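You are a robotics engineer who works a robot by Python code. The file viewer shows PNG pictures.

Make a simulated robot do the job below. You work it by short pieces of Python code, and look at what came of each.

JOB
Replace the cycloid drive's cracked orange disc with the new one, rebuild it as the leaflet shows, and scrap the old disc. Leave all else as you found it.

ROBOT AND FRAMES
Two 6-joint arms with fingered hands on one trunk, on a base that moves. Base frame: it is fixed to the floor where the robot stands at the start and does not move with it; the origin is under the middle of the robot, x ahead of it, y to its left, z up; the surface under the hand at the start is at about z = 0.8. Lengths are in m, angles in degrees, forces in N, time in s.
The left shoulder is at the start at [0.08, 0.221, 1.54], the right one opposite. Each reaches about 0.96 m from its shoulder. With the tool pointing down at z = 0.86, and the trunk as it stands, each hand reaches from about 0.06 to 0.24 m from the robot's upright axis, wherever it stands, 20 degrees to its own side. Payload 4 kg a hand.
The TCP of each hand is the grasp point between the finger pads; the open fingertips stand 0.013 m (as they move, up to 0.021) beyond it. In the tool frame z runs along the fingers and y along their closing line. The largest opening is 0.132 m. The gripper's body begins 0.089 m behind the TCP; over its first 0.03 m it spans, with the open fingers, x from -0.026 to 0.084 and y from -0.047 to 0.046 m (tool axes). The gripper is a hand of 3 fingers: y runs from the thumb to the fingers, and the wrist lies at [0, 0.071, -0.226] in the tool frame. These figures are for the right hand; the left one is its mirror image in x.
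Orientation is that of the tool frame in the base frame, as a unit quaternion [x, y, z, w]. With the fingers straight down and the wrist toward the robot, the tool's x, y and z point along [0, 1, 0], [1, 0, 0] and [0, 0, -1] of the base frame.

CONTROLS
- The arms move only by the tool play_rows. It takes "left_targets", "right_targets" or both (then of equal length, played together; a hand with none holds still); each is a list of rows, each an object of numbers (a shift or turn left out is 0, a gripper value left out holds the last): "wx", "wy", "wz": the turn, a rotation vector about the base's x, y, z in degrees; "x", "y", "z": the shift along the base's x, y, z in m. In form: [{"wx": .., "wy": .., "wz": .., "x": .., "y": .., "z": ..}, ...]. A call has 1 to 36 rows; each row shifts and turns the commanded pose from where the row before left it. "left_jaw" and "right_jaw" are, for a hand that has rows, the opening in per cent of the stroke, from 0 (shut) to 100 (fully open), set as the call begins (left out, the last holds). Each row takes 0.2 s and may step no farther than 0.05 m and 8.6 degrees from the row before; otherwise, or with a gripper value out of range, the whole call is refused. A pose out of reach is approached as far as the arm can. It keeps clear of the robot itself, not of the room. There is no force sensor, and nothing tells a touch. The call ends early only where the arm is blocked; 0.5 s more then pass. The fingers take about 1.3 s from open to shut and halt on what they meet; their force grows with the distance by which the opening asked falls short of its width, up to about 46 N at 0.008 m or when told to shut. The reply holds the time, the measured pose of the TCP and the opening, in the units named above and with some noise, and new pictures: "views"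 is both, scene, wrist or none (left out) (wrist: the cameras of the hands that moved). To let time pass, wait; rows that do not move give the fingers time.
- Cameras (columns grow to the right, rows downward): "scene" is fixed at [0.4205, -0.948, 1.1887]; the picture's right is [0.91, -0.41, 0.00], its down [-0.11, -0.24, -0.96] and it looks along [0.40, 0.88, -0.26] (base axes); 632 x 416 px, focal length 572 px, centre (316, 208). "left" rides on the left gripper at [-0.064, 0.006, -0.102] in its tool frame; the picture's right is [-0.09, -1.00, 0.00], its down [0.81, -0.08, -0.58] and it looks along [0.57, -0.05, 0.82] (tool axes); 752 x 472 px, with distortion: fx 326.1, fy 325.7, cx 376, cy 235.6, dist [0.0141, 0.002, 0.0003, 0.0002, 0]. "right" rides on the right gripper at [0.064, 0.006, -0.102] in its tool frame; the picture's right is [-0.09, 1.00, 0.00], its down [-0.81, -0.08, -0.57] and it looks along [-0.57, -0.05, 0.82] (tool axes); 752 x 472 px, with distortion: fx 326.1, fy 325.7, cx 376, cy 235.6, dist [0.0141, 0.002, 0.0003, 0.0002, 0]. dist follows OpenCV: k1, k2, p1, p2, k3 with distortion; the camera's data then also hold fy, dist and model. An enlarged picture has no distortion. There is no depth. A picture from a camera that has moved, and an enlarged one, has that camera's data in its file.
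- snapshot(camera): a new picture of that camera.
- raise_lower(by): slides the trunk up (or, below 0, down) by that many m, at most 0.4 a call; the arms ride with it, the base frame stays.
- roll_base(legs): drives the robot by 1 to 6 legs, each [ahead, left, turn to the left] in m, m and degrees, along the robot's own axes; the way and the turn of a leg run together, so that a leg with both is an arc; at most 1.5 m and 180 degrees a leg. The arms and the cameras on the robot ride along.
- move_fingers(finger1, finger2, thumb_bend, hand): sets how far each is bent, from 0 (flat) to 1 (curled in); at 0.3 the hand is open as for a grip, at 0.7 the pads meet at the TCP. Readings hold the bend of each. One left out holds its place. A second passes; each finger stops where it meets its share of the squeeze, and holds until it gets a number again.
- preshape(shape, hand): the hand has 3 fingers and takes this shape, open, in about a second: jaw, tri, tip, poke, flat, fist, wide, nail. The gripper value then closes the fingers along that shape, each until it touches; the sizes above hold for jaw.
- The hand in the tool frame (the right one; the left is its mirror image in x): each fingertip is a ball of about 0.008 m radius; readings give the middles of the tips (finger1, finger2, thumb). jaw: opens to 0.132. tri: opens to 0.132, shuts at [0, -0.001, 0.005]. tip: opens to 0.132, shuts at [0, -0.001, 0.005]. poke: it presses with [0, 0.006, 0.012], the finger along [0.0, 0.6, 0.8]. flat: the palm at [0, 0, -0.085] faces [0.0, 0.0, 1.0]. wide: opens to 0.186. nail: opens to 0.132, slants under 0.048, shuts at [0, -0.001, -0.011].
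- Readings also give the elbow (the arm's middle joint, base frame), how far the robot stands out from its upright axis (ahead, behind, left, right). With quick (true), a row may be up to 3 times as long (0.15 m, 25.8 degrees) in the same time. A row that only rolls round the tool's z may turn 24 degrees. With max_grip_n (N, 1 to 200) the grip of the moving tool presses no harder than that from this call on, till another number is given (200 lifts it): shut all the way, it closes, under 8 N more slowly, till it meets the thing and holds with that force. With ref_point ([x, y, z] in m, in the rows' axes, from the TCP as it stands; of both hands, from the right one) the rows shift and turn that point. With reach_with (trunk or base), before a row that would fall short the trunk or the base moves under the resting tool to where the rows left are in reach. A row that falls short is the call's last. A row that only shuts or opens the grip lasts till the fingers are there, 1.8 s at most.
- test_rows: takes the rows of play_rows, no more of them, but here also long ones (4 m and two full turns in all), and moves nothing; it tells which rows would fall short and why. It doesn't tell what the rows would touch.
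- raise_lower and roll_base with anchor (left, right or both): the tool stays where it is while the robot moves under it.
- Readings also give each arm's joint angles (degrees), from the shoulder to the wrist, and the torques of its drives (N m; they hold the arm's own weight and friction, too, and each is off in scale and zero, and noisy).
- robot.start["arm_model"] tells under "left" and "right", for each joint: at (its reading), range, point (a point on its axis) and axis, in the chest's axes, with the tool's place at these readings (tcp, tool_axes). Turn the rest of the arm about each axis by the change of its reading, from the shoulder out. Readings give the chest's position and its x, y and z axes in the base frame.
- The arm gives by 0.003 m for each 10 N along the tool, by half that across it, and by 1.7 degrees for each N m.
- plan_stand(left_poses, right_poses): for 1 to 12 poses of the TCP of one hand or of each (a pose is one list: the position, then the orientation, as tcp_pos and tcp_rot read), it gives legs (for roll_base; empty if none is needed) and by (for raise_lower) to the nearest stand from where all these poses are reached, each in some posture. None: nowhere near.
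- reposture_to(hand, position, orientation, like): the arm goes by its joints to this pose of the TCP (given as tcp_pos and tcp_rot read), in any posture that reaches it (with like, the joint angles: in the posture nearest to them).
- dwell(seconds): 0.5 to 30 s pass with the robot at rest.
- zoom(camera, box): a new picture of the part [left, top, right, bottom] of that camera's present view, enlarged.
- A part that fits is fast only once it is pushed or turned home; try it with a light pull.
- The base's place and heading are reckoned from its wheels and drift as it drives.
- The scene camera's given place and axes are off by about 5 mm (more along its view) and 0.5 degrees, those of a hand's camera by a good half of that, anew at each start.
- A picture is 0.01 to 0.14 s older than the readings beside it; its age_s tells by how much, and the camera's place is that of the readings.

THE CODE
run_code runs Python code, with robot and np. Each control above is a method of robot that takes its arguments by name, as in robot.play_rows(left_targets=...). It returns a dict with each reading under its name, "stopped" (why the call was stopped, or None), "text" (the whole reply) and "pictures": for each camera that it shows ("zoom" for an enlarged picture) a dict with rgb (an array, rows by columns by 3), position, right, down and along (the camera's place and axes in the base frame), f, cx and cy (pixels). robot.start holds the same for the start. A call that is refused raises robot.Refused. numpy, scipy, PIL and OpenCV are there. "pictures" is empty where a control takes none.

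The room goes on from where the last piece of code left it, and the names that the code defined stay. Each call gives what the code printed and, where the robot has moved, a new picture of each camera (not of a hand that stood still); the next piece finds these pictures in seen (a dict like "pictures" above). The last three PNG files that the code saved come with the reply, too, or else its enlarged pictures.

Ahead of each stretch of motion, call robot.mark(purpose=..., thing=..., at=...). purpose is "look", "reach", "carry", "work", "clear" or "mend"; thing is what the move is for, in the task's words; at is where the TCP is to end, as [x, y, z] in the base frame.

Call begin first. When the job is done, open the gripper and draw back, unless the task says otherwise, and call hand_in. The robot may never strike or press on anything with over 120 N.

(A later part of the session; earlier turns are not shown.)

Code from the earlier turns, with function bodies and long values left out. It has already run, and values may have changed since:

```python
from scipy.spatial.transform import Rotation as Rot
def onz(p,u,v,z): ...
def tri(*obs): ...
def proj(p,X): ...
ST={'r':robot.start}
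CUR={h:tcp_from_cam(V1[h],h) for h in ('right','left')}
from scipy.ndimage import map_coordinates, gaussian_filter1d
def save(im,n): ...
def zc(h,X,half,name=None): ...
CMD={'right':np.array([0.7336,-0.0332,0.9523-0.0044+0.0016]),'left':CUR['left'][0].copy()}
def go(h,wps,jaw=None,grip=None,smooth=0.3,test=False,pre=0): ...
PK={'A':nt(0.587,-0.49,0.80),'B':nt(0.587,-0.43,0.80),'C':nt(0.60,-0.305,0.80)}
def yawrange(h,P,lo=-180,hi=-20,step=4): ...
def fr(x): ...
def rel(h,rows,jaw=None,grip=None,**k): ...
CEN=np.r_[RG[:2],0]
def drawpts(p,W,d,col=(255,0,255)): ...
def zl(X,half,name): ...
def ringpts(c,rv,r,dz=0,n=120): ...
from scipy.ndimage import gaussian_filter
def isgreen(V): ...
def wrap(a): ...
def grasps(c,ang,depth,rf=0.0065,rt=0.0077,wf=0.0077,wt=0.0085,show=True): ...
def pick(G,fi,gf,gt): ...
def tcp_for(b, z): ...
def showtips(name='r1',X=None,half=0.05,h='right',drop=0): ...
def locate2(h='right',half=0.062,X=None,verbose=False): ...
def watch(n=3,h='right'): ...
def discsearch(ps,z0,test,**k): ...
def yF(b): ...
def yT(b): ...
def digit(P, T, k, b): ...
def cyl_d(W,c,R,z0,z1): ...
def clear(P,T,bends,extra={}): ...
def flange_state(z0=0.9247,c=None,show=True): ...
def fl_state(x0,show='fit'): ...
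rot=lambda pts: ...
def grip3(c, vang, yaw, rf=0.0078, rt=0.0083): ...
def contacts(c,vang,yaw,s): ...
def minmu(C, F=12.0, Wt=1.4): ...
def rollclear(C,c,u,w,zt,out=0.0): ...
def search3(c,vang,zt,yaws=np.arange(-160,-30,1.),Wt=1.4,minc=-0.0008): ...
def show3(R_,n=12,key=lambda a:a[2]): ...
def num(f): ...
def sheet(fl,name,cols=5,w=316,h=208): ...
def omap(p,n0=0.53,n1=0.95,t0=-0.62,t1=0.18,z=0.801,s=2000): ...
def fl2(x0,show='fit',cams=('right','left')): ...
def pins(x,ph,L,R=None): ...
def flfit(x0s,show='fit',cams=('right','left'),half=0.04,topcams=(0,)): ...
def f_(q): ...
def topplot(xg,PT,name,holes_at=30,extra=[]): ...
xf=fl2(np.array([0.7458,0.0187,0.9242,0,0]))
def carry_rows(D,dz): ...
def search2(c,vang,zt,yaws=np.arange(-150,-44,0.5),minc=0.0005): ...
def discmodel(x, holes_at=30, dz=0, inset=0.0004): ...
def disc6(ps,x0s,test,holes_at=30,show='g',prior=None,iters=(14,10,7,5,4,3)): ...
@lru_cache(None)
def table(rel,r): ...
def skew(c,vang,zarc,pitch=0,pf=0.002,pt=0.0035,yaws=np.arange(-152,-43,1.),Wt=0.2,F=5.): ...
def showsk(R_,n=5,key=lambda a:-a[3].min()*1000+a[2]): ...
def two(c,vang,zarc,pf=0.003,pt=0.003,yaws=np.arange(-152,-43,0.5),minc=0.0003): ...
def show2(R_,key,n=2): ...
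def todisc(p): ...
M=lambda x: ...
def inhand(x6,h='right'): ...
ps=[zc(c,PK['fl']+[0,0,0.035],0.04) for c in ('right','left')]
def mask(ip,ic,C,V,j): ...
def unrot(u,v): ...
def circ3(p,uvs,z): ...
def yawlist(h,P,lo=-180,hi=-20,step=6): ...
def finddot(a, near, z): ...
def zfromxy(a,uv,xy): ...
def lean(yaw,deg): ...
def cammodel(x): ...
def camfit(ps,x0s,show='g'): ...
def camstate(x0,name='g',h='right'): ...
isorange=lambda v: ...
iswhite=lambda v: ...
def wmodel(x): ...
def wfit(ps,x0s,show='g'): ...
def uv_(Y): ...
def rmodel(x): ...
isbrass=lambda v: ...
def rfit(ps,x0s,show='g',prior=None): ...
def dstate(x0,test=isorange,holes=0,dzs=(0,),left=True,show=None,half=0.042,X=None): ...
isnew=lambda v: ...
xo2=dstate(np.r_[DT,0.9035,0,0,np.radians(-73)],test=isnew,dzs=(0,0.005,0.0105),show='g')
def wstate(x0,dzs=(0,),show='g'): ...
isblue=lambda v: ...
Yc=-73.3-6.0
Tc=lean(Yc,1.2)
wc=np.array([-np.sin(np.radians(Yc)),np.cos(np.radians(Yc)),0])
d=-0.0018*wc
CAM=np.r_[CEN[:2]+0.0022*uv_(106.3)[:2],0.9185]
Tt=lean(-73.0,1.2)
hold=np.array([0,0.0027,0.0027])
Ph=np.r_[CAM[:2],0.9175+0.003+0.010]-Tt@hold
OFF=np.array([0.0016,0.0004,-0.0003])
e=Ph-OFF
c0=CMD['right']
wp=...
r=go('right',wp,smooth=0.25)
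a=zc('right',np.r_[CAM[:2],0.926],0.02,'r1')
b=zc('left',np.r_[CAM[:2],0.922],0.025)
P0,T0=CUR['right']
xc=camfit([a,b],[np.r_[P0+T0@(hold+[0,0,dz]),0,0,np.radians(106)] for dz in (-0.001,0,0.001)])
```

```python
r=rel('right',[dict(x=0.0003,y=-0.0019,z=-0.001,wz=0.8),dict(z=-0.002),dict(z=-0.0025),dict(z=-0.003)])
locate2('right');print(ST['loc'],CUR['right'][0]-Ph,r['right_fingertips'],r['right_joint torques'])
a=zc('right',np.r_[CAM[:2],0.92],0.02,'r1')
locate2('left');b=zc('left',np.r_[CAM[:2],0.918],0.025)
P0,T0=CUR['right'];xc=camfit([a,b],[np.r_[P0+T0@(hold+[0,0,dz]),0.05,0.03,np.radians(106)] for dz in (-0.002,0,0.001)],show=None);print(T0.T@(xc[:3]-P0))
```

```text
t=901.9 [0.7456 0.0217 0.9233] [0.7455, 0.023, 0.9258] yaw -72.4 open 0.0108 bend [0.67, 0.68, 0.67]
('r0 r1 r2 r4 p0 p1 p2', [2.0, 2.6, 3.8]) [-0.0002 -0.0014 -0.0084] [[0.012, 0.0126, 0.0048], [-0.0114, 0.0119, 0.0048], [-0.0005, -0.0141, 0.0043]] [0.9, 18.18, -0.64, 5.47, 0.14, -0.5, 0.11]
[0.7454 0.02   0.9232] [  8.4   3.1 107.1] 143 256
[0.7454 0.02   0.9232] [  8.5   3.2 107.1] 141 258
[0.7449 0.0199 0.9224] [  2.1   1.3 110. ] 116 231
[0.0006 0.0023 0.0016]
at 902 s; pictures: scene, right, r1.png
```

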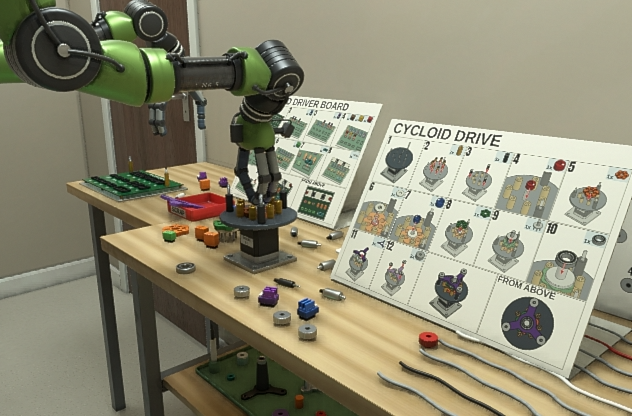

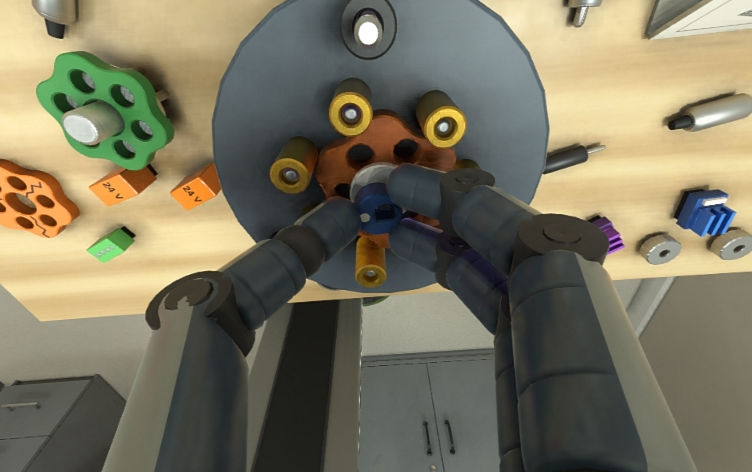

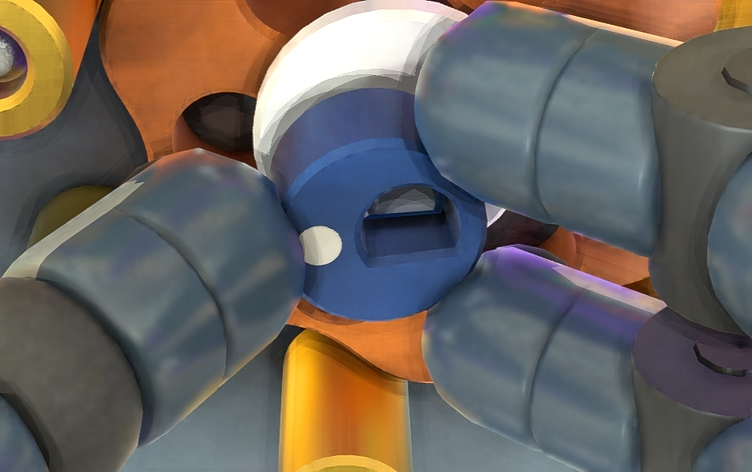

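```python
r=rel('right',[dict(y=0.0005,z=-0.002),dict(z=-0.0012),{}])
print(r['right_joint torques'])
robot.mark(purpose='clear',thing='blue cam',at=[float(CAM[0]),float(CAM[1]),0.95])
r=rel('right',[{},{},{},dict(x=0.0008,z=0.008),dict(z=0.02)],jaw=0.021)
locate2('right');a=zc('right',np.r_[CAM[:2],0.915],0.036,'r1')
locate2('left');b=zc('left',np.r_[CAM[:2],0.912],0.03);save(np.ascontiguousarray(np.rot90(b['rgb'],2)),'l1')
xc=camfit([a,b],[np.r_[CAM+[0,0,dz],0,0,np.radians(106)] for dz in (0,0.002)],show=None)
xo2=disc6([a,b],[xo2],isnew,holes_at=0,show=None)
```

```text
t=902.9 [0.745  0.0209 0.9217] [0.7454, 0.0209, 0.9224] yaw -72.3 open 0.0108 bend [0.67, 0.68, 0.67]
[0.67, 18.11, -0.45, 5.33, 0.1, -0.17, -0.07]
  t=905.1 [0.7466 0.0229 0.9498] [0.7461, 0.0222, 0.9495] yaw -72.4 open 0.0204 bend [0.64, 0.64, 0.64]
[0.7452 0.021  0.9189] [ -0.4  -0.7 107.5] 366 524
[0.7452 0.021  0.9189] [ -0.4  -0.7 107.5] 361 524
[0.7461 0.0161 0.9036] [ -0.2  -0.2 -71.9] 225 378
at 905 s; pictures: scene, right, r1.png, l1.png
```

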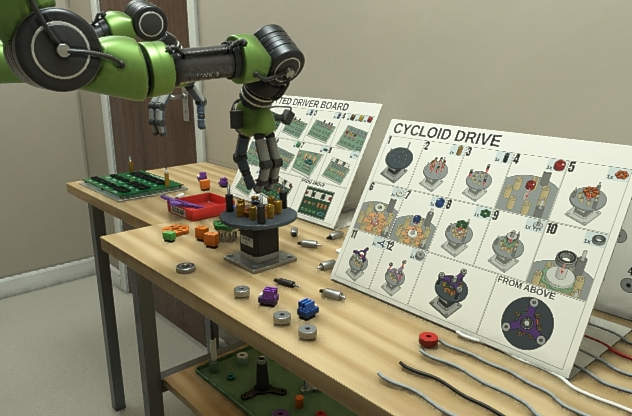

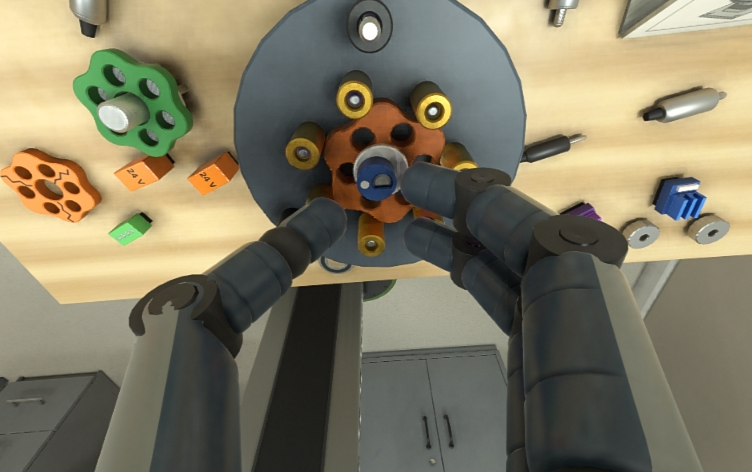

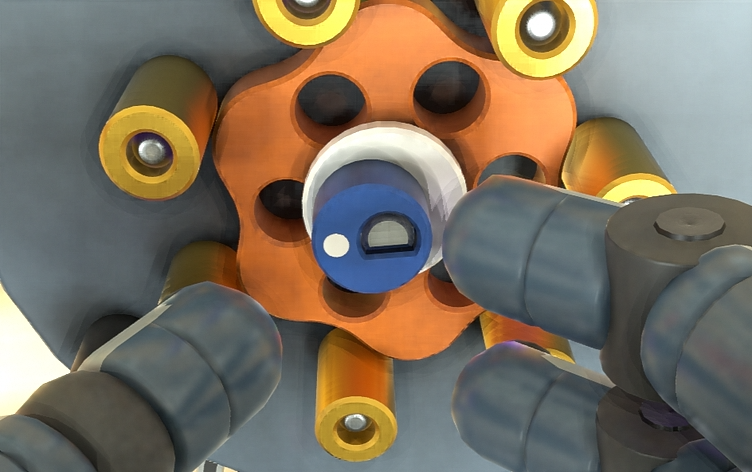

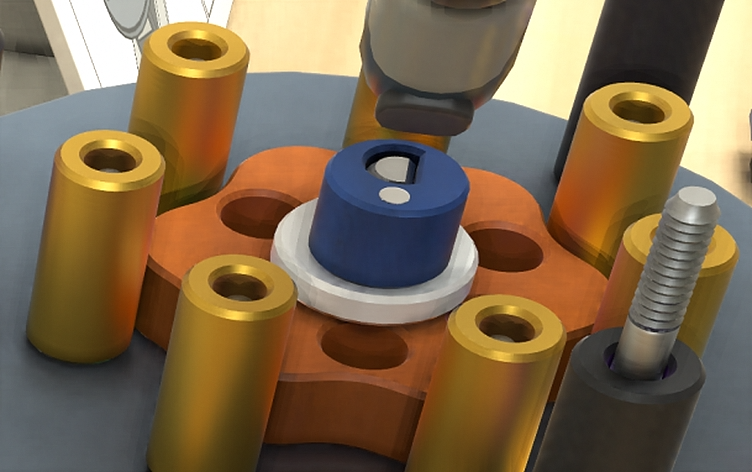

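```python
ECC=107.5
G0=np.r_[PK['fl_top'][:2],0.839]
ag=zc('right',G0,0.05);bg=zc('left',G0,0.05)
xg=disc6([ag,bg],[[G0[0],G0[1],0.839,0,0,np.radians(va)] for va in (40,50,60)],isgreen,holes_at=30)
Yg=(np.degrees(xg[5])+30+120)%60-120;print('yaw',Yg,yawrange('right',G0,step=3))
```

```text
[0.7263 0.1669 0.8394] [ 0.2  0.1 49.8] 379 819
[0.7263 0.1669 0.8394] [ 0.2  0.2 49.8] 374 813
yaw -100.2456395164549 (-180, -51, 34)
at 905 s; pictures: g.png
```

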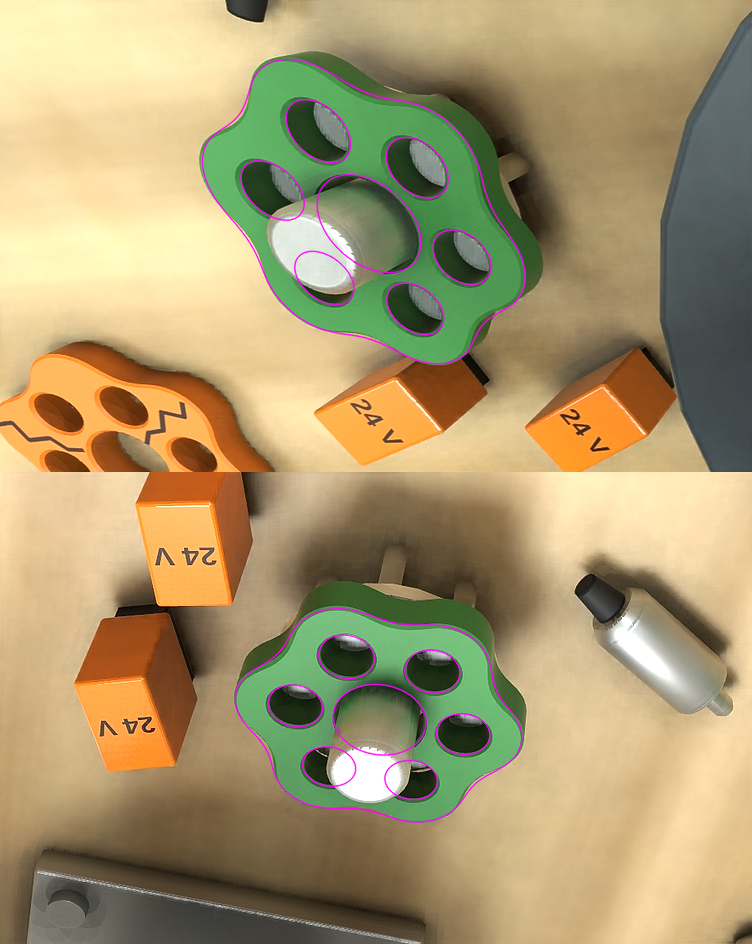

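```python
blk=[onz(bg,*q,0.835) for q in [(75,160),(165,142),(175,294),(85,298)]];print(np.round(blk,4))
print(tri((ag,590,379),(bg,165,142)),tri((ag,396,376),(bg,238,33)))
Tg=lean(Yg,0.8);Pg=xg[:3]-Tg@np.array([0,0.0027,0.0015]);print(Pg)
exb={'blk%d'%i:(q[:2],0.001,0.8,0.836) for i,q in enumerate(blk+[(blk[1]+blk[2])/2])}
print(clear(Pg,Tg,[0.51]*3,exb))
OFF=np.array([0.0012,0.0008,-0.0002])
robot.mark(purpose='reach',thing='green disc',at=Pg.tolist())
c0=CMD['right']
wp=[(c0+[0,0.01,0.02],None,0.12),(np.r_[0.738,0.125,0.955],-92,0.2),(Pg-OFF+[0,0,0.06],Tg,0.18),(Pg-OFF+[0,0,0.035],None,0.08)]
t=go('right',wp,test=True);assert 'every row' in t
r=go('right',wp,jaw=0.063,smooth=0.25)
xg1=dstate(xg,test=isgreen,holes=30,left=False)
```

```text
[[0.6627 0.1506 0.835 ]
 [0.6767 0.1651 0.835 ]
 [0.6954 0.1273 0.835 ]
 [0.679  0.1155 0.835 ]]
(array([0.6807, 0.1397, 0.8033]), [0.0008, 0.0008]) (array([0.6796, 0.1834, 0.8151]), [0.001, 0.001])
[0.7268 0.1696 0.8409]
plate 16.0 blk2 27.9 blk4 40.3 | blk2 5.6 blk4 17.1 blk3 25.1 | blk1 63.1 blk4 70.1 blk2 81.5
9 every row is in reach
  t=907.4 [0.7266 0.1698 0.8756] [0.727, 0.1698, 0.8757] yaw -100.3 open 0.0621 bend [0.51, 0.51, 0.51]
[0.7266 0.1672 0.8407] [-0.3 -1.  49.5] 160 365
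  centre in tool [ 0.8  2.1 34.9] tilt 1.1 valley-yaw 29.8 | f1 z 30.0 gap 9.5 | f2 z 30.5 gap 9.7 | th z 30.2 gap 11.4
at 907 s; pictures: scene, right, r1.png
```

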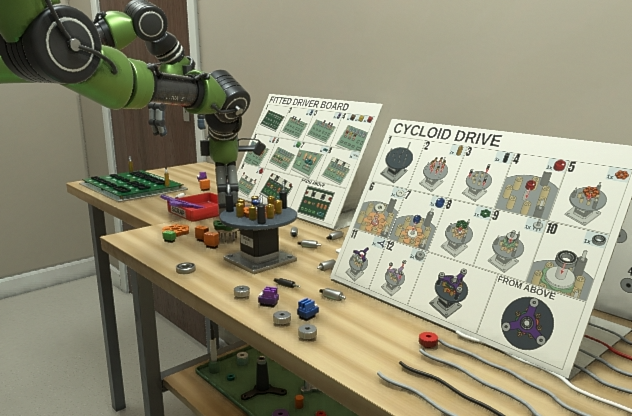

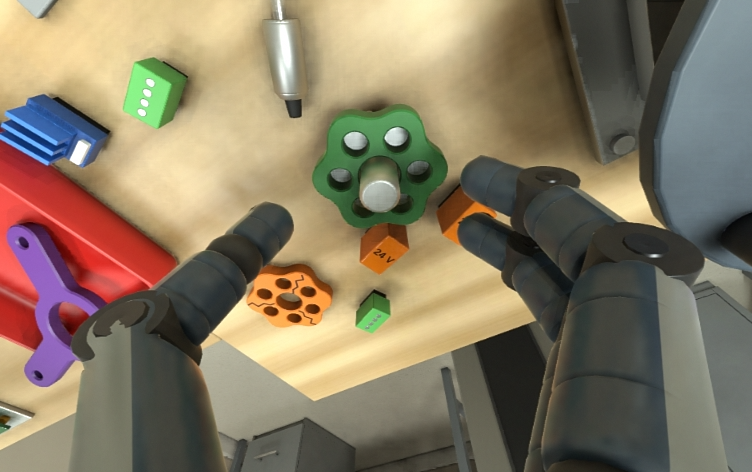

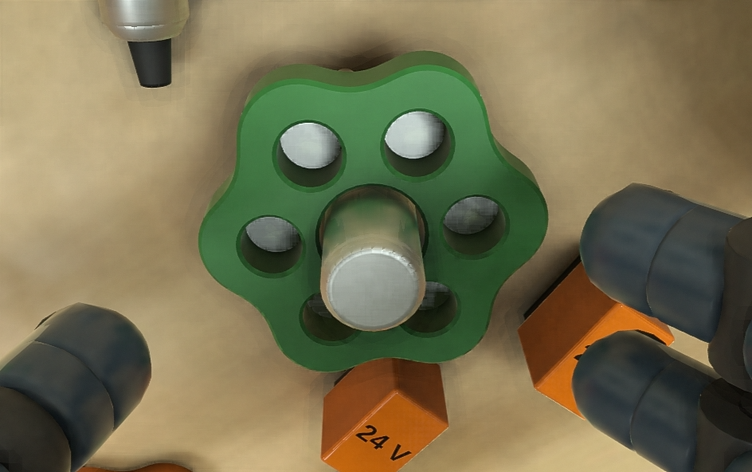

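```python
P0,T0=CUR['right'];d=xg1[:3]-T0@np.array([0.0005,0.0014,0.0013])-P0;print(d)
r=go('right',[(CMD['right']+d*[1,1,0.6],None,0.08),(CMD['right']+d,None,0.04)],smooth=0.2)
xg2=dstate(np.r_[CUR['right'][0]+CUR['right'][1]@[0,0.0014,0.0013],xg1[3:]],test=isgreen,holes=30,left=False)
r=rel('right',[{}],jaw=0.04,grip=3);print(r['right_fingertips'],r['right_joint torques'])
xg2=dstate(xg2,test=isgreen,holes=30,left=False)
robot.mark(purpose='carry',thing='green disc',at=[0.7452,0.021,0.925])
r=rel('right',[dict(x=0.001,z=0.010)]);print(r['right_fingertips'],r['right_joint torques'])
xg3=dstate(xg2,test=isgreen,holes=30,left=False,dzs=(0,0.005,0.0095))
b=zl(xg3[:3],0.05,'l1')
```

```text
[-0.0002 -0.0011 -0.0336]
  t=908.7 [0.7273 0.1682 0.8412] [0.7279, 0.1682, 0.8432] yaw -100.3 open 0.0621 bend [0.51, 0.51, 0.51]
[0.7262 0.1669 0.8386] [-0.5  0.2 49.9] 215 383
  centre in tool [-0.9  1.4  2.6] tilt 0.5 valley-yaw -29.8 | f1 z -2.3 gap 10.7 | f2 z -2.4 gap 10.1 | th z -1.8 gap 10.5 
  t=909.5 [0.7268 0.1682 0.8413] [0.7275, 0.1682, 0.8433] yaw -100.3 open 0.0549 bend [0.53, 0.53, 0.54]
[[0.0118, 0.0361, 0.0053], [-0.0126, 0.0359, 0.0053], [-0.0009, -0.0364, 0.0039]] [0.26, 20.84, -0.23, 4.96, 0.05, 0.0, 0.03]
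[0.7256 0.1661 0.8384] [-0.5  0.8 50. ] 203 384
  centre in tool [-0.8  2.2  3. ] tilt 1.0 valley-yaw -29.7 | f1 z -2.3 gap 7.5 | f2 z -2.4 gap 7.0 | th z -0.9 gap 7.6 
  t=910.2 [0.7267 0.1692 0.8525] [0.7285, 0.1673, 0.8524] yaw -100.3 open 0.0549 bend [0.53, 0.53, 0.53]
[[0.0118, 0.0361, 0.0053], [-0.0126, 0.0359, 0.0053], [-0.0009, -0.0364, 0.0039]] [0.75, 20.49, -0.36, 5.2, 0.01, -0.09, 0.06]
[0.7245 0.1671 0.8481] [ 1.6  0.8 49.4] 209 399
[0.7284 0.1665 0.8504] [-16.4  -1.1  49.5] 95 195
  centre in tool [-1.7  2.4  4.4] tilt 1.8 valley-yaw 29.8 | f1 z 0.5 gap 8.0 | f2 z 0.2 gap 6.2 | th z -0.9 gap 7.8
at 910 s; pictures: scene, right, r1.png, l1.png
```

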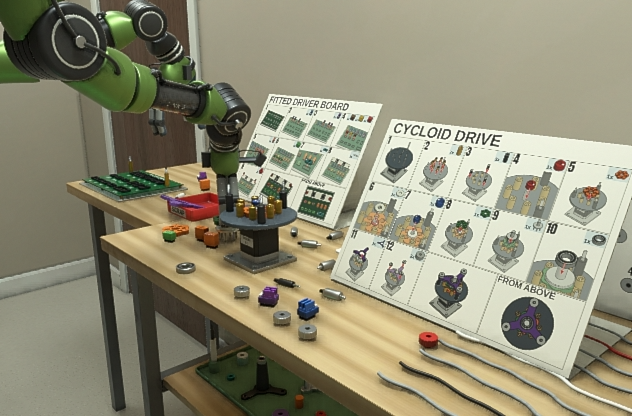

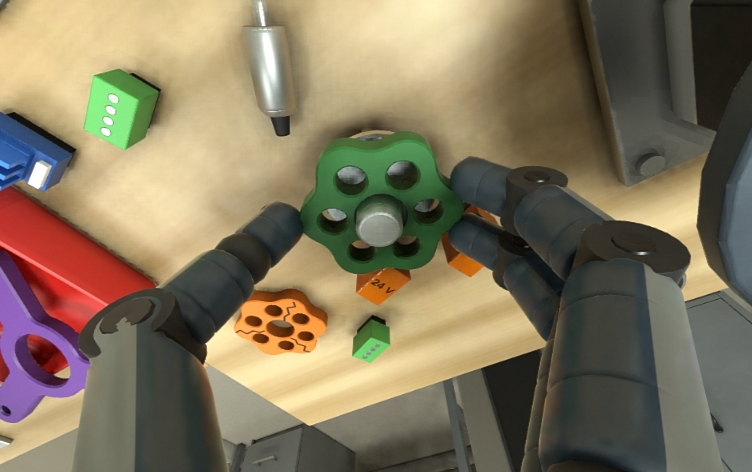

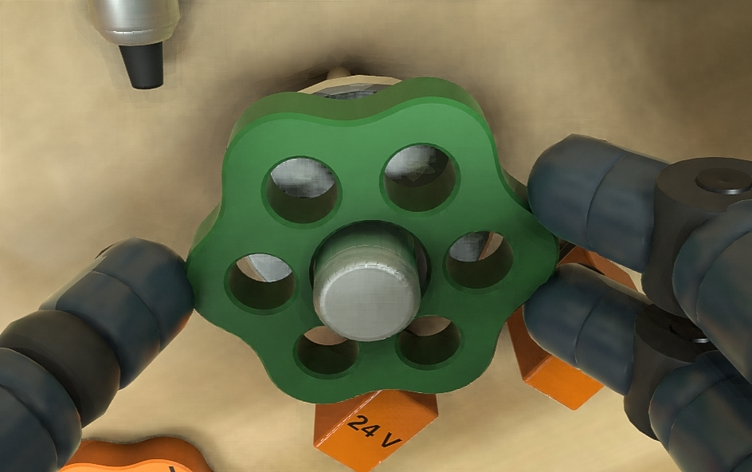

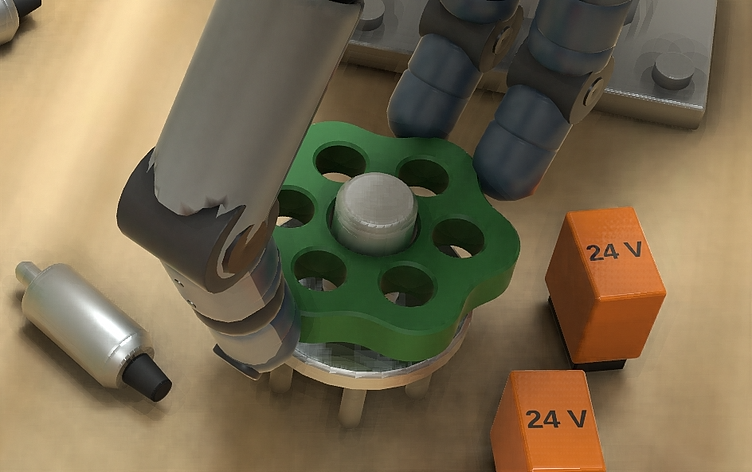

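```python
a=zc('right',xg3[:3],0.042);b=zc('left',xg3[:3],0.045)
def disc6b(ps,x0s,test,holes_at,show='g'):
    return disc6(ps,x0s,test,holes_at=holes_at,show=show)
x=disc6([a,b],[xg3+np.r_[0.0007*k,0,0.001*k,0,0,0] for k in (0,2,3)],isgreen,holes_at=30);inhand(x)
x=disc6([a],[np.r_[CUR['right'][0]+CUR['right'][1]@[-0.0003,0.0022,0.002],0,0,xg3[5]]],isgreen,holes_at=30,show='g0');inhand(x)
```

```text
[0.7262 0.1667 0.8504] [ 1.7 -0.3 49.5] 350 721
[0.7262 0.1667 0.8504] [ 1.7 -0.3 49.5] 338 724
  centre in tool [-0.   2.5  2.1] tilt 1.7 valley-yaw 29.9 | f1 z -1.9 gap 6.9 | f2 z -1.7 gap 7.2 | th z -3.4 gap 7.8 
[0.7246 0.1671 0.8482] [ 1.6  0.7 49.5] 211 403
  centre in tool [-1.6  2.4  4.4] tilt 1.8 valley-yaw 29.8 | f1 z 0.5 gap 8.0 | f2 z 0.2 gap 6.2 | th z -0.9 gap 7.8
at 910 s; pictures: g.png, g0.png
```

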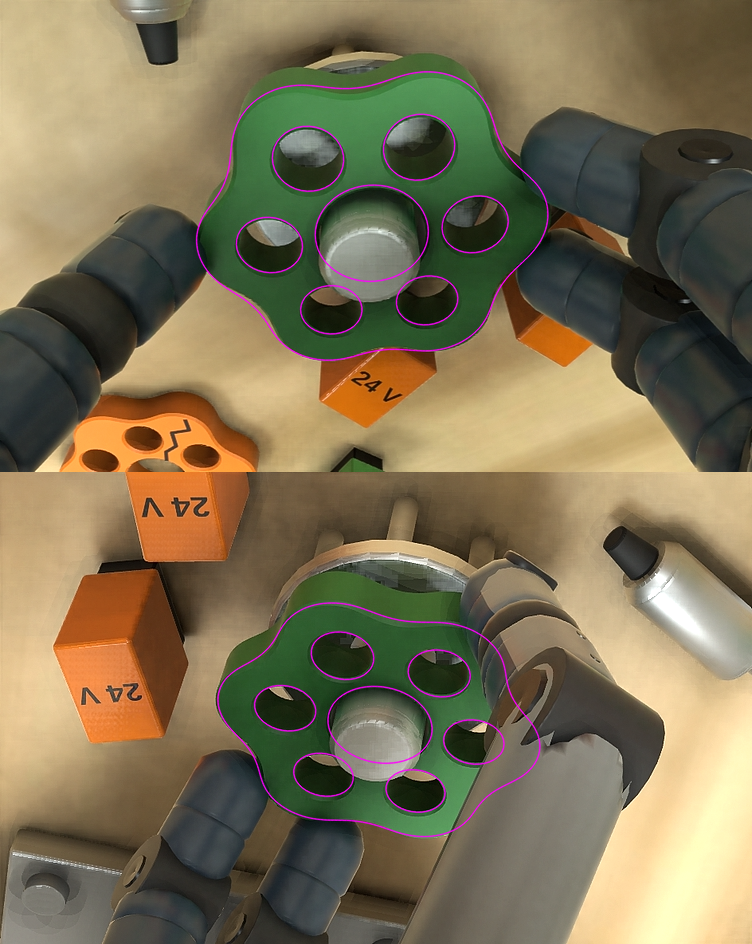

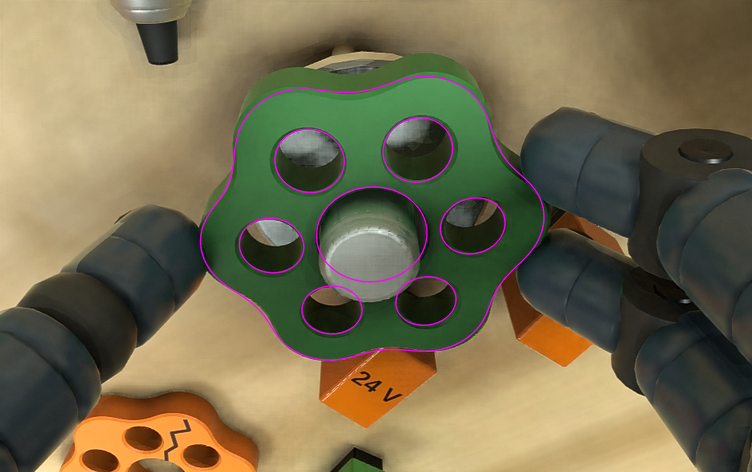

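```python
VG=12.4-(ECC-132.4)/6;Y=VG-90+0.1;print(VG,Y)
Tt=lean(Y,2.4);hold=np.array([0,0.0025,0.0021]);GT=np.array([0.7452,0.021])
Ph=np.r_[GT,0.9335]-Tt@hold;OFF=np.array([0.0014,0.0003,-0.0002]);e=Ph-OFF
c0=CMD['right']
wp=[(c0+[0,0,0.025],None,0.08),(c0+[0,0,0.075],None,0.2),(np.r_[0.733,0.12,0.968],lean(-92,2.4),0.2),(np.r_[e[:2],0.966],Tt,0.18),(e,None,0.06)]
r=go('right',wp,smooth=0.25)
locate2('right');print(ST['loc'],CUR['right'][0]-Ph,r['right_joint torques'],r['right_fingertips'])
xg4=dstate(np.r_[GT,0.9335,0,0,np.radians(VG)],test=isgreen,holes=30,show='g')
```

```text
16.55 -73.35000000000001
  t=912.9 [0.7446 0.0221 0.9368] [0.7447, 0.0223, 0.9369] yaw -73.4 open 0.0545 bend [0.53, 0.53, 0.53]
('r0 r1 r2 r5 p0 p1 p2', [1.4, 1.6, 2.3]) [-0.     -0.0009  0.0015] [0.42, 17.94, -0.25, 5.13, 0.16, -0.17, -0.08] [[0.0118, 0.0361, 0.0053], [-0.0126, 0.0359, 0.0053], [-0.0009, -0.0364, 0.0039]]
[0.7451 0.0202 0.9351] [-0.8 -0.5 16.8] 303 628
  centre in tool [-0.   2.4  2. ] tilt 1.0 valley-yaw -29.8 | f1 z -2.5 gap 6.9 | f2 z -2.3 gap 7.4 | th z -3.0 gap 7.7
at 913 s; pictures: scene, right, r1.png, l1.png, g.png
```

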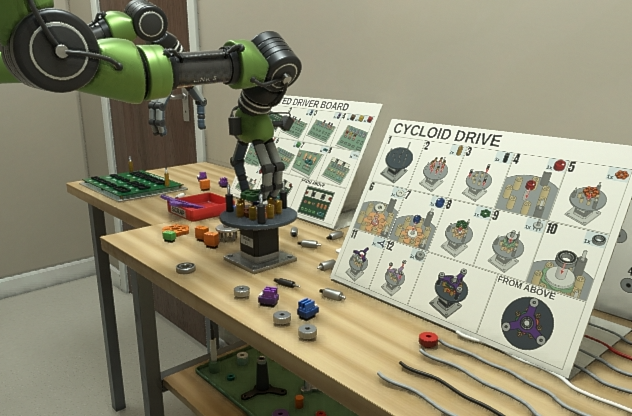

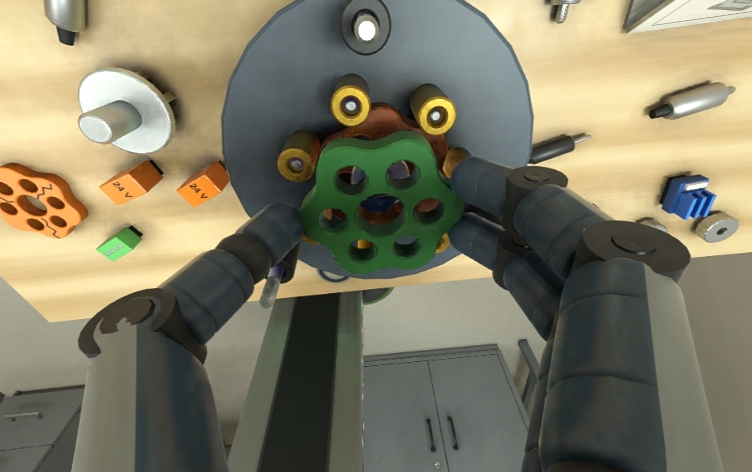

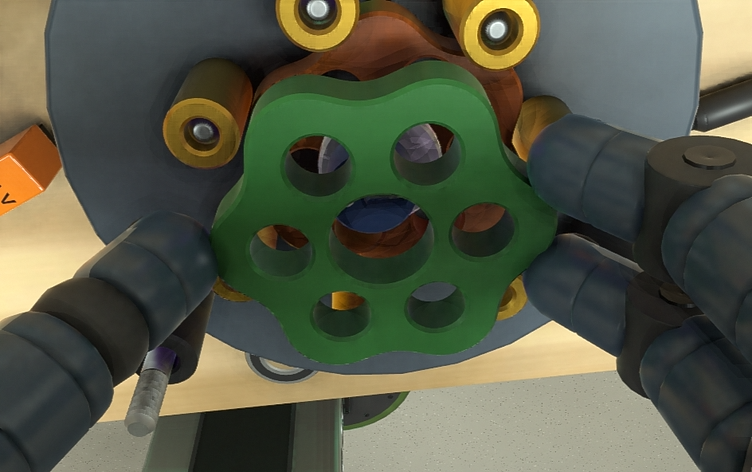

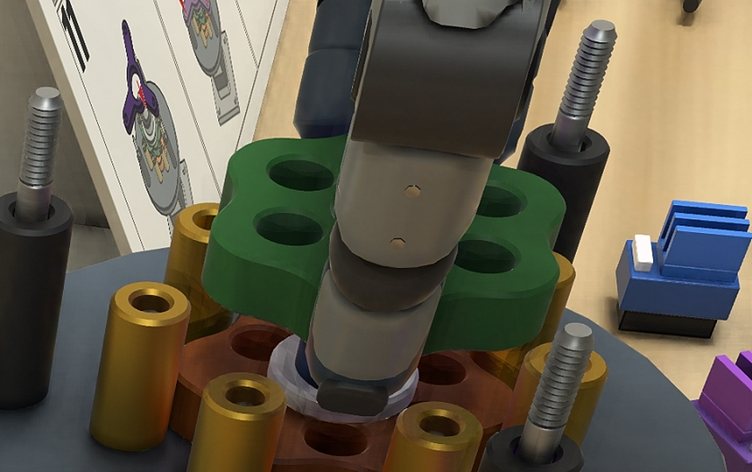

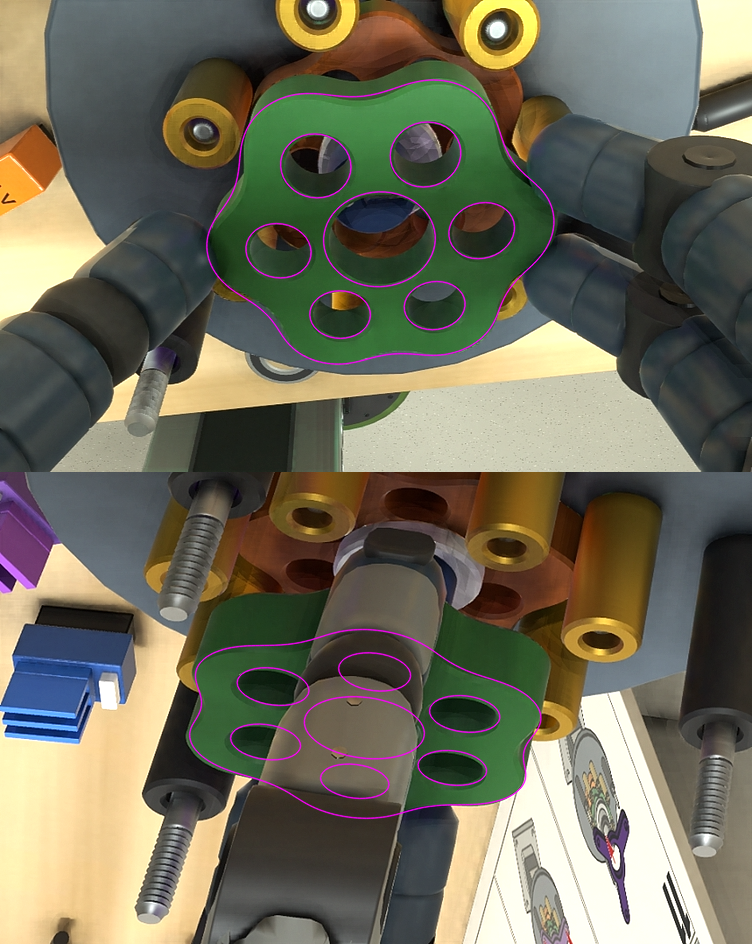

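```python
r=rel('right',[dict(y=0.0009,z=-0.003),dict(z=-0.004),dict(z=-0.0025),dict(z=-0.0015)])
locate2('right');print(ST['loc'],CUR['right'][0]-CMD['right'],r['right_joint torques'],r['right_fingertips'])
xg5=dstate(xg4+np.r_[0,0.0009,-0.011,0,0,0],test=isgreen,holes=30,dzs=(0,0.003))
```

```text
t=914.3 [0.744  0.0228 0.9255] [0.7457, 0.0234, 0.9256] yaw -73.5 open 0.0545 bend [0.53, 0.53, 0.53]
('r0 r1 r2 r3 r5 p0 p1 p2', [1.3, 1.5, 1.8]) [ 0.0014 -0.0004  0.0004] [0.12, 17.35, -0.23, 5.15, 0.08, -0.59, 0.16] [[0.0118, 0.0361, 0.0053], [-0.0126, 0.0359, 0.0053], [-0.0009, -0.0364, 0.0039]]
[0.7451 0.0212 0.9231] [-0.9 -0.4 16.8] 311 642
[0.7456 0.0208 0.9238] [ 0.1 -0.7 16.7] 200 469
  centre in tool [-0.1  2.5  2.1] tilt 1.0 valley-yaw -29.7 | f1 z -2.4 gap 6.9 | f2 z -2.3 gap 7.3 | th z -2.8 gap 7.8
at 914 s; pictures: scene, right, r1.png, l1.png
```

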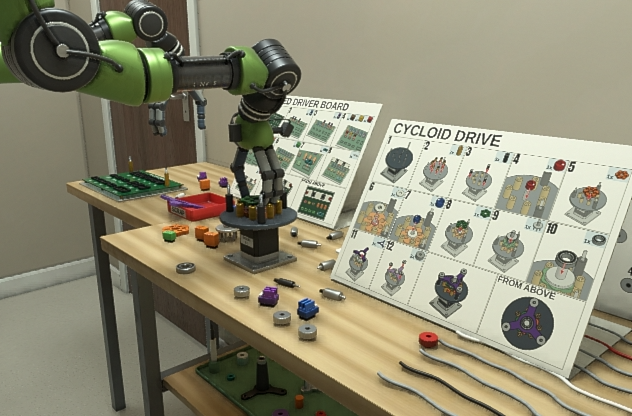

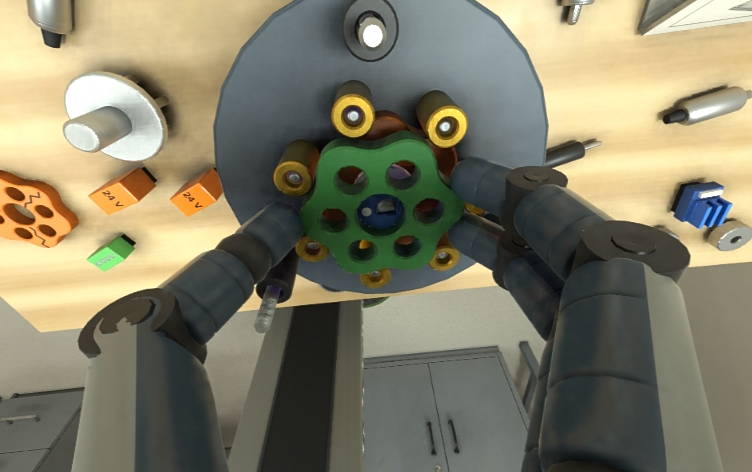

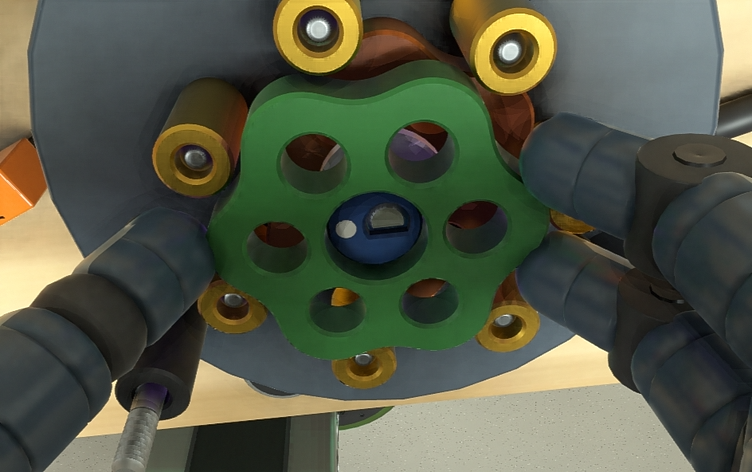

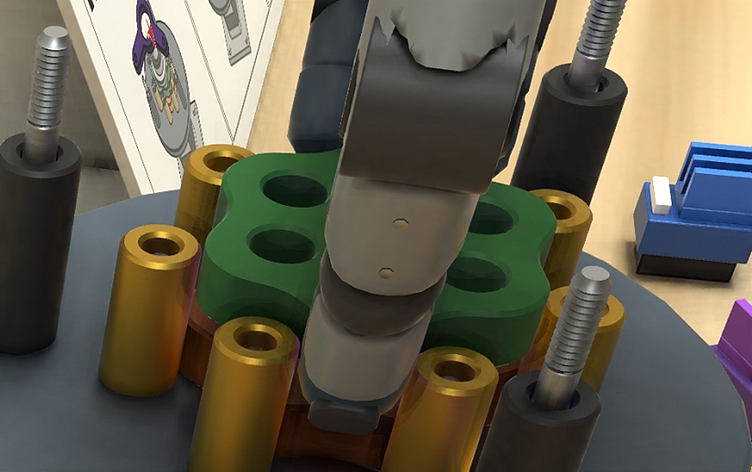

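```python
robot.mark(purpose='clear',thing='green disc',at=[0.745,0.023,0.952])
r=rel('right',[{},{},{},dict(x=0.0008,z=0.008),dict(z=0.02)],jaw=0.063)
locate2('right');print(ST['loc'])
xg6=dstate(np.r_[GT,0.918,0,0,np.radians(VG)],test=isgreen,holes=30,dzs=(0,0.003),show='g')
F0=np.r_[PK['fl_top'][:2],0.829]
af=zc('right',F0,0.04);bf=zc('left',F0,0.04)
save(np.vstack([af['rgb'],np.rot90(bf['rgb'],2)]),'f')
```

```text
t=916.7 [0.7451 0.0253 0.953 ] [0.7447, 0.0243, 0.9527] yaw -73.5 open 0.0633 bend [0.51, 0.51, 0.51]
('r0 r1 r2 r4 r5 r6 p0 p1 p2 p3 p4 p5 p6', [1.4, 2.3, 2.5])
[0.7452 0.0213 0.9179] [-0.7 -0.1 16.6] 369 711
[0.7452 0.0212 0.9183] [-0.2 -1.1 16.5] 315 702
  centre in tool [-0.1  2.2 34.9] tilt 0.7 valley-yaw -29.9 | f1 z 30.0 gap 9.1 | f2 z 30.7 gap 9.7 | th z 29.8 gap 12.7 
at 917 s; pictures: scene, right, l1.png, g.png, f.png
```

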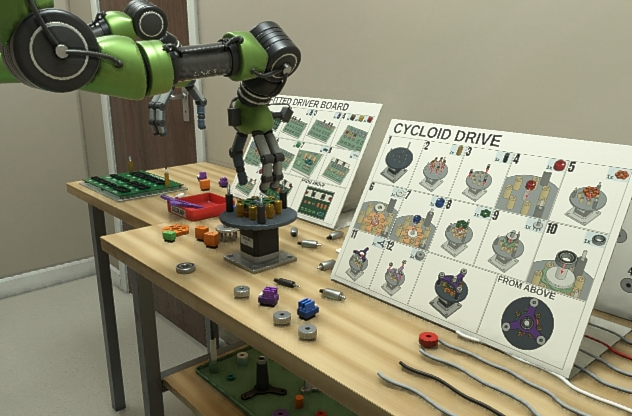

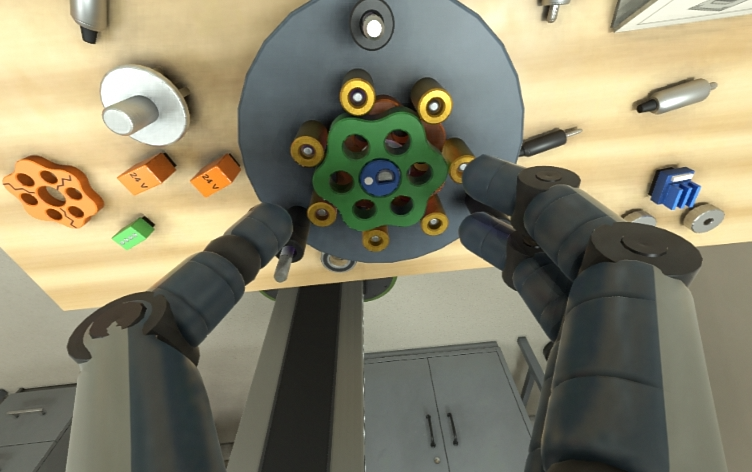

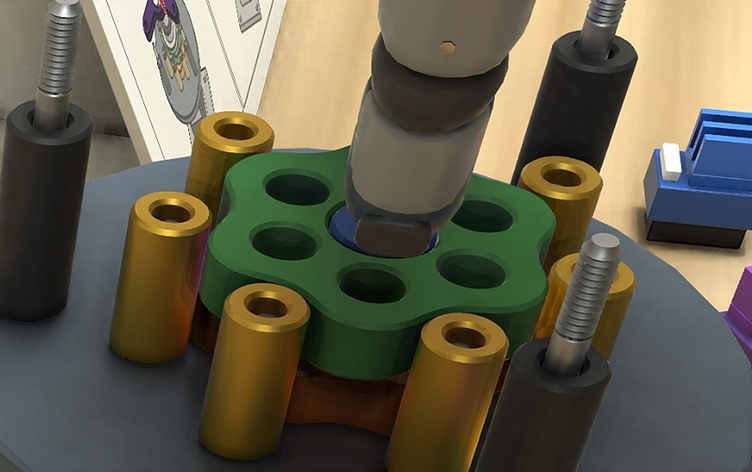

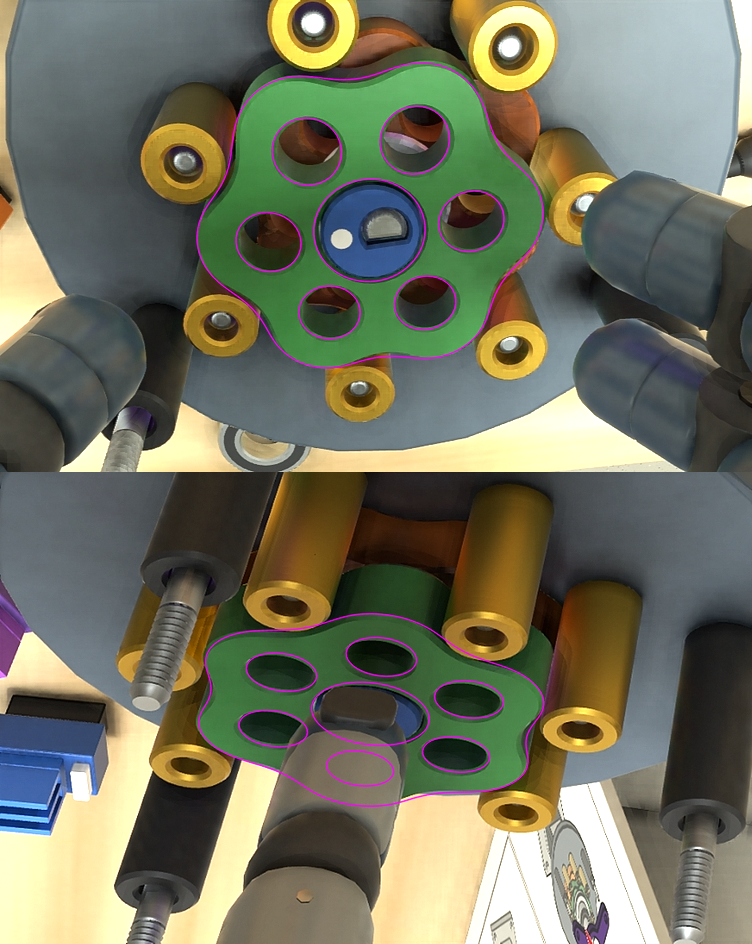

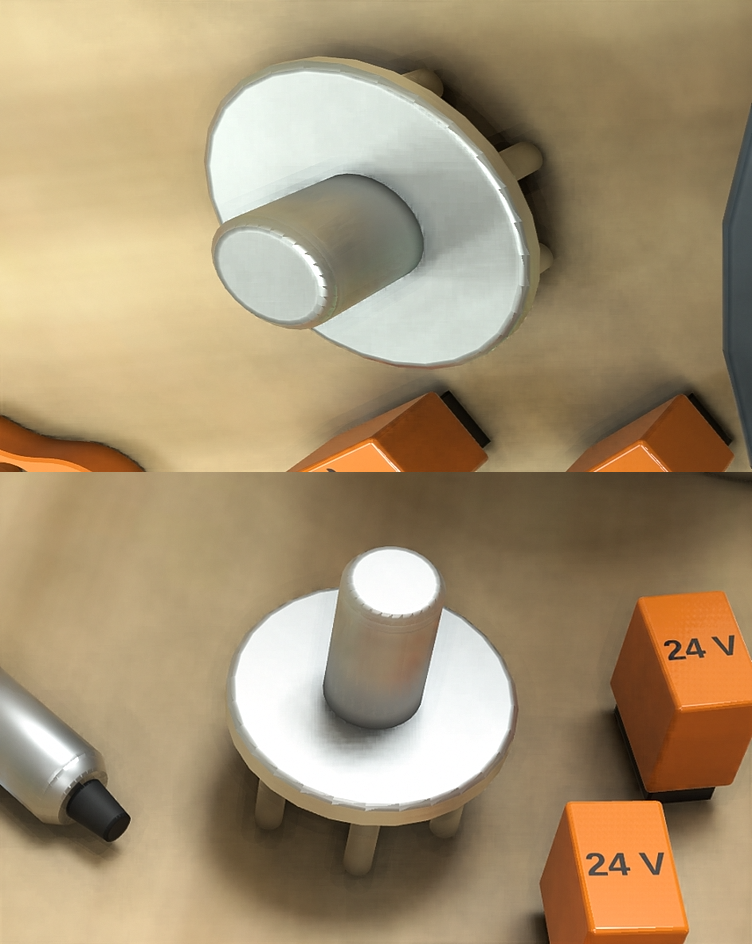

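```python
xf,ps=flfit([[F0[0]+0.001,F0[1]-0.001,0.8295,0,0]],topcams=(0,1),show=None)
def pinfit(ps,x,ph0s,show='g'):
    # phase of the six pins from their outlines
    R_=Rot.from_rotvec([x[3],x[4],0]).as_matrix();out=[]
    ims=[gaussian_filter(p['rgb'].astype(float),(0.8,0.8,0)) for p in ps]
    for ph in ph0s:
        sc=0
        for p,im in zip(ps,ims):
            for L in np.linspace(0.014,0.0265,8):
                for c in pins(x,np.radians(ph),L):
                    v=p['position']-c;s=np.cross(v,R_[:,2]);s/=np.linalg.norm(s)
                    t=((x[:3]-c)@R_[:,2]-0.004)/(v@R_[:,2]);hit=c+v*t
                    if np.linalg.norm(hit-x[:3]+0.004*R_[:,2])<0.0262: continue
                    for sg in (-1,1):
                        uv=proj(p,[c+s*sg*0.0021,c+s*sg*0.0029])-0.5
                        q=np.stack([map_coordinates(im[...,k],[uv[:,1],uv[:,0]],order=1,mode='nearest') for k in range(3)],1)
                        sc+=np.sqrt(np.linalg.norm(q[0]-q[1]))
        out.append(sc)
    ph=ph0s[int(np.argmax(out))];o=[]
    for p in ps:
        im=np.clip(p['rgb']*1.2,0,255).astype(np.uint8)
        for c in pins(x,np.radians(ph),0.0265): drawpts(p,ringpts(c,x[3:5],0.0025,n=24),im)
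        drawpts(p,ringpts(x[:3],x[3:],0.0247,dz=-0.0007),im);o.append(im)
    if show: save(np.vstack(o),show)
    print('pin phase',ph,np.round(np.sort(out)[[-1,len(out)//2]]));return ph
PH=pinfit(ps,xf,np.arange(-120,-60,0.5))
```

```text
[(array([ 0.7265,  0.1669,  0.8294, -0.0016, -0.006 ]), 195, 316)]
Traceback (most recent call last):
  File "code335", line 1, in <module>
    xf,ps=flfit([[F0[0]+0.001,F0[1]-0.001,0.8295,0,0]],topcams=(0,1),show=None)
          ~~~~~^^^^^^^^^^^^^^^^^^^^^^^^^^^^^^^^^^^^^^^^^^^^^^^^^^^^^^^^^^^^^^^^
  File "code218", line 14, in flfit
    save(np.vstack(ims),show);return x,ps
    ~~~~^^^^^^^^^^^^^^^^^^^^^
  File "code22", line 32, in save
    def save(im,n): Image.fromarray(im).save(n+'.png')
                                             ~^~~~~~~
TypeError: unsupported operand type(s) for +: 'NoneType' and 'str'
at 917 s; pictures: 2986_zoom.png, 2988_zoom.png
```

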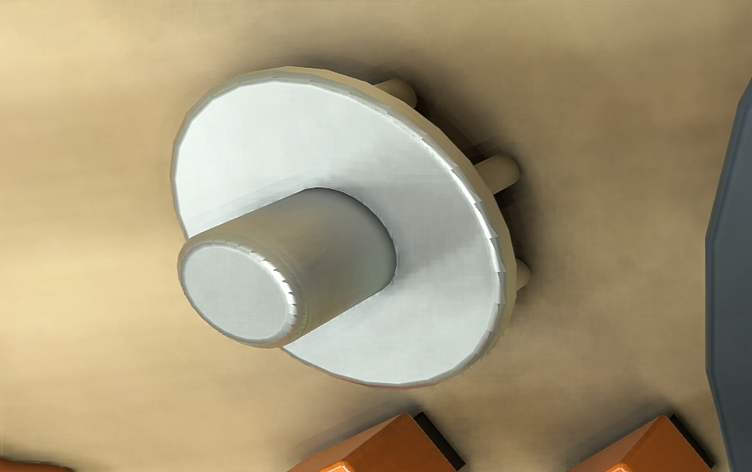

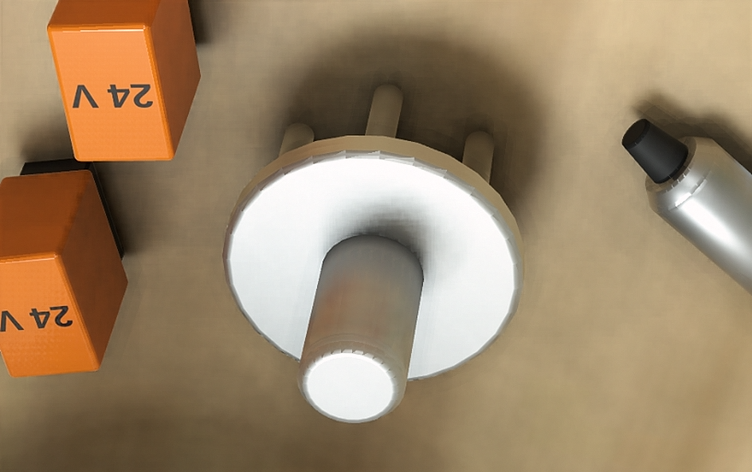

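```python
xf,ps=flfit([[F0[0]+0.001,F0[1]-0.001,0.8295,0,0]],topcams=(0,1),show='g')
def pinfit(ps,x,ph0s,show='g'):
    R_=Rot.from_rotvec([x[3],x[4],0]).as_matrix();out=[]
    ims=[gaussian_filter(p['rgb'].astype(float),(0.8,0.8,0)) for p in ps]
    for ph in ph0s:
        sc=0
        for p,im in zip(ps,ims):
            for L in np.linspace(0.014,0.0265,8):
                for c in pins(x,np.radians(ph),L):
                    v=p['position']-c;s=np.cross(v,R_[:,2]);s/=np.linalg.norm(s)
                    t=((x[:3]-c)@R_[:,2]-0.004)/(v@R_[:,2]);hit=c+v*t
                    if np.linalg.norm(hit-x[:3]+0.004*R_[:,2])<0.0262: continue
                    for sg in (-1,1):
                        uv=proj(p,[c+s*sg*0.0021,c+s*sg*0.0029])-0.5
                        q=np.stack([map_coordinates(im[...,k],[uv[:,1],uv[:,0]],order=1,mode='nearest') for k in range(3)],1)
                        sc+=np.sqrt(np.linalg.norm(q[0]-q[1]))
        out.append(sc)
    ph=ph0s[int(np.argmax(out))];o=[]
    for p in ps:
        im=np.clip(p['rgb']*1.2,0,255).astype(np.uint8)
        for c in pins(x,np.radians(ph),0.0265): drawpts(p,ringpts(c,x[3:5],0.0025,n=24),im)
        drawpts(p,ringpts(x[:3],x[3:],0.0247,dz=-0.0007),im);o.append(im)
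    if show: save(np.vstack(o),show)
    print('pin phase',ph,np.round(np.sort(out)[[-1,len(out)//2]]));return ph
PH=pinfit(ps,xf,np.arange(-120,-60,0.5))
```

```text
[(array([ 0.7265,  0.1669,  0.8294, -0.0007, -0.0092]), 198, 317)]
pin phase -60.5 [266. 103.]
at 917 s; pictures: g.png
```

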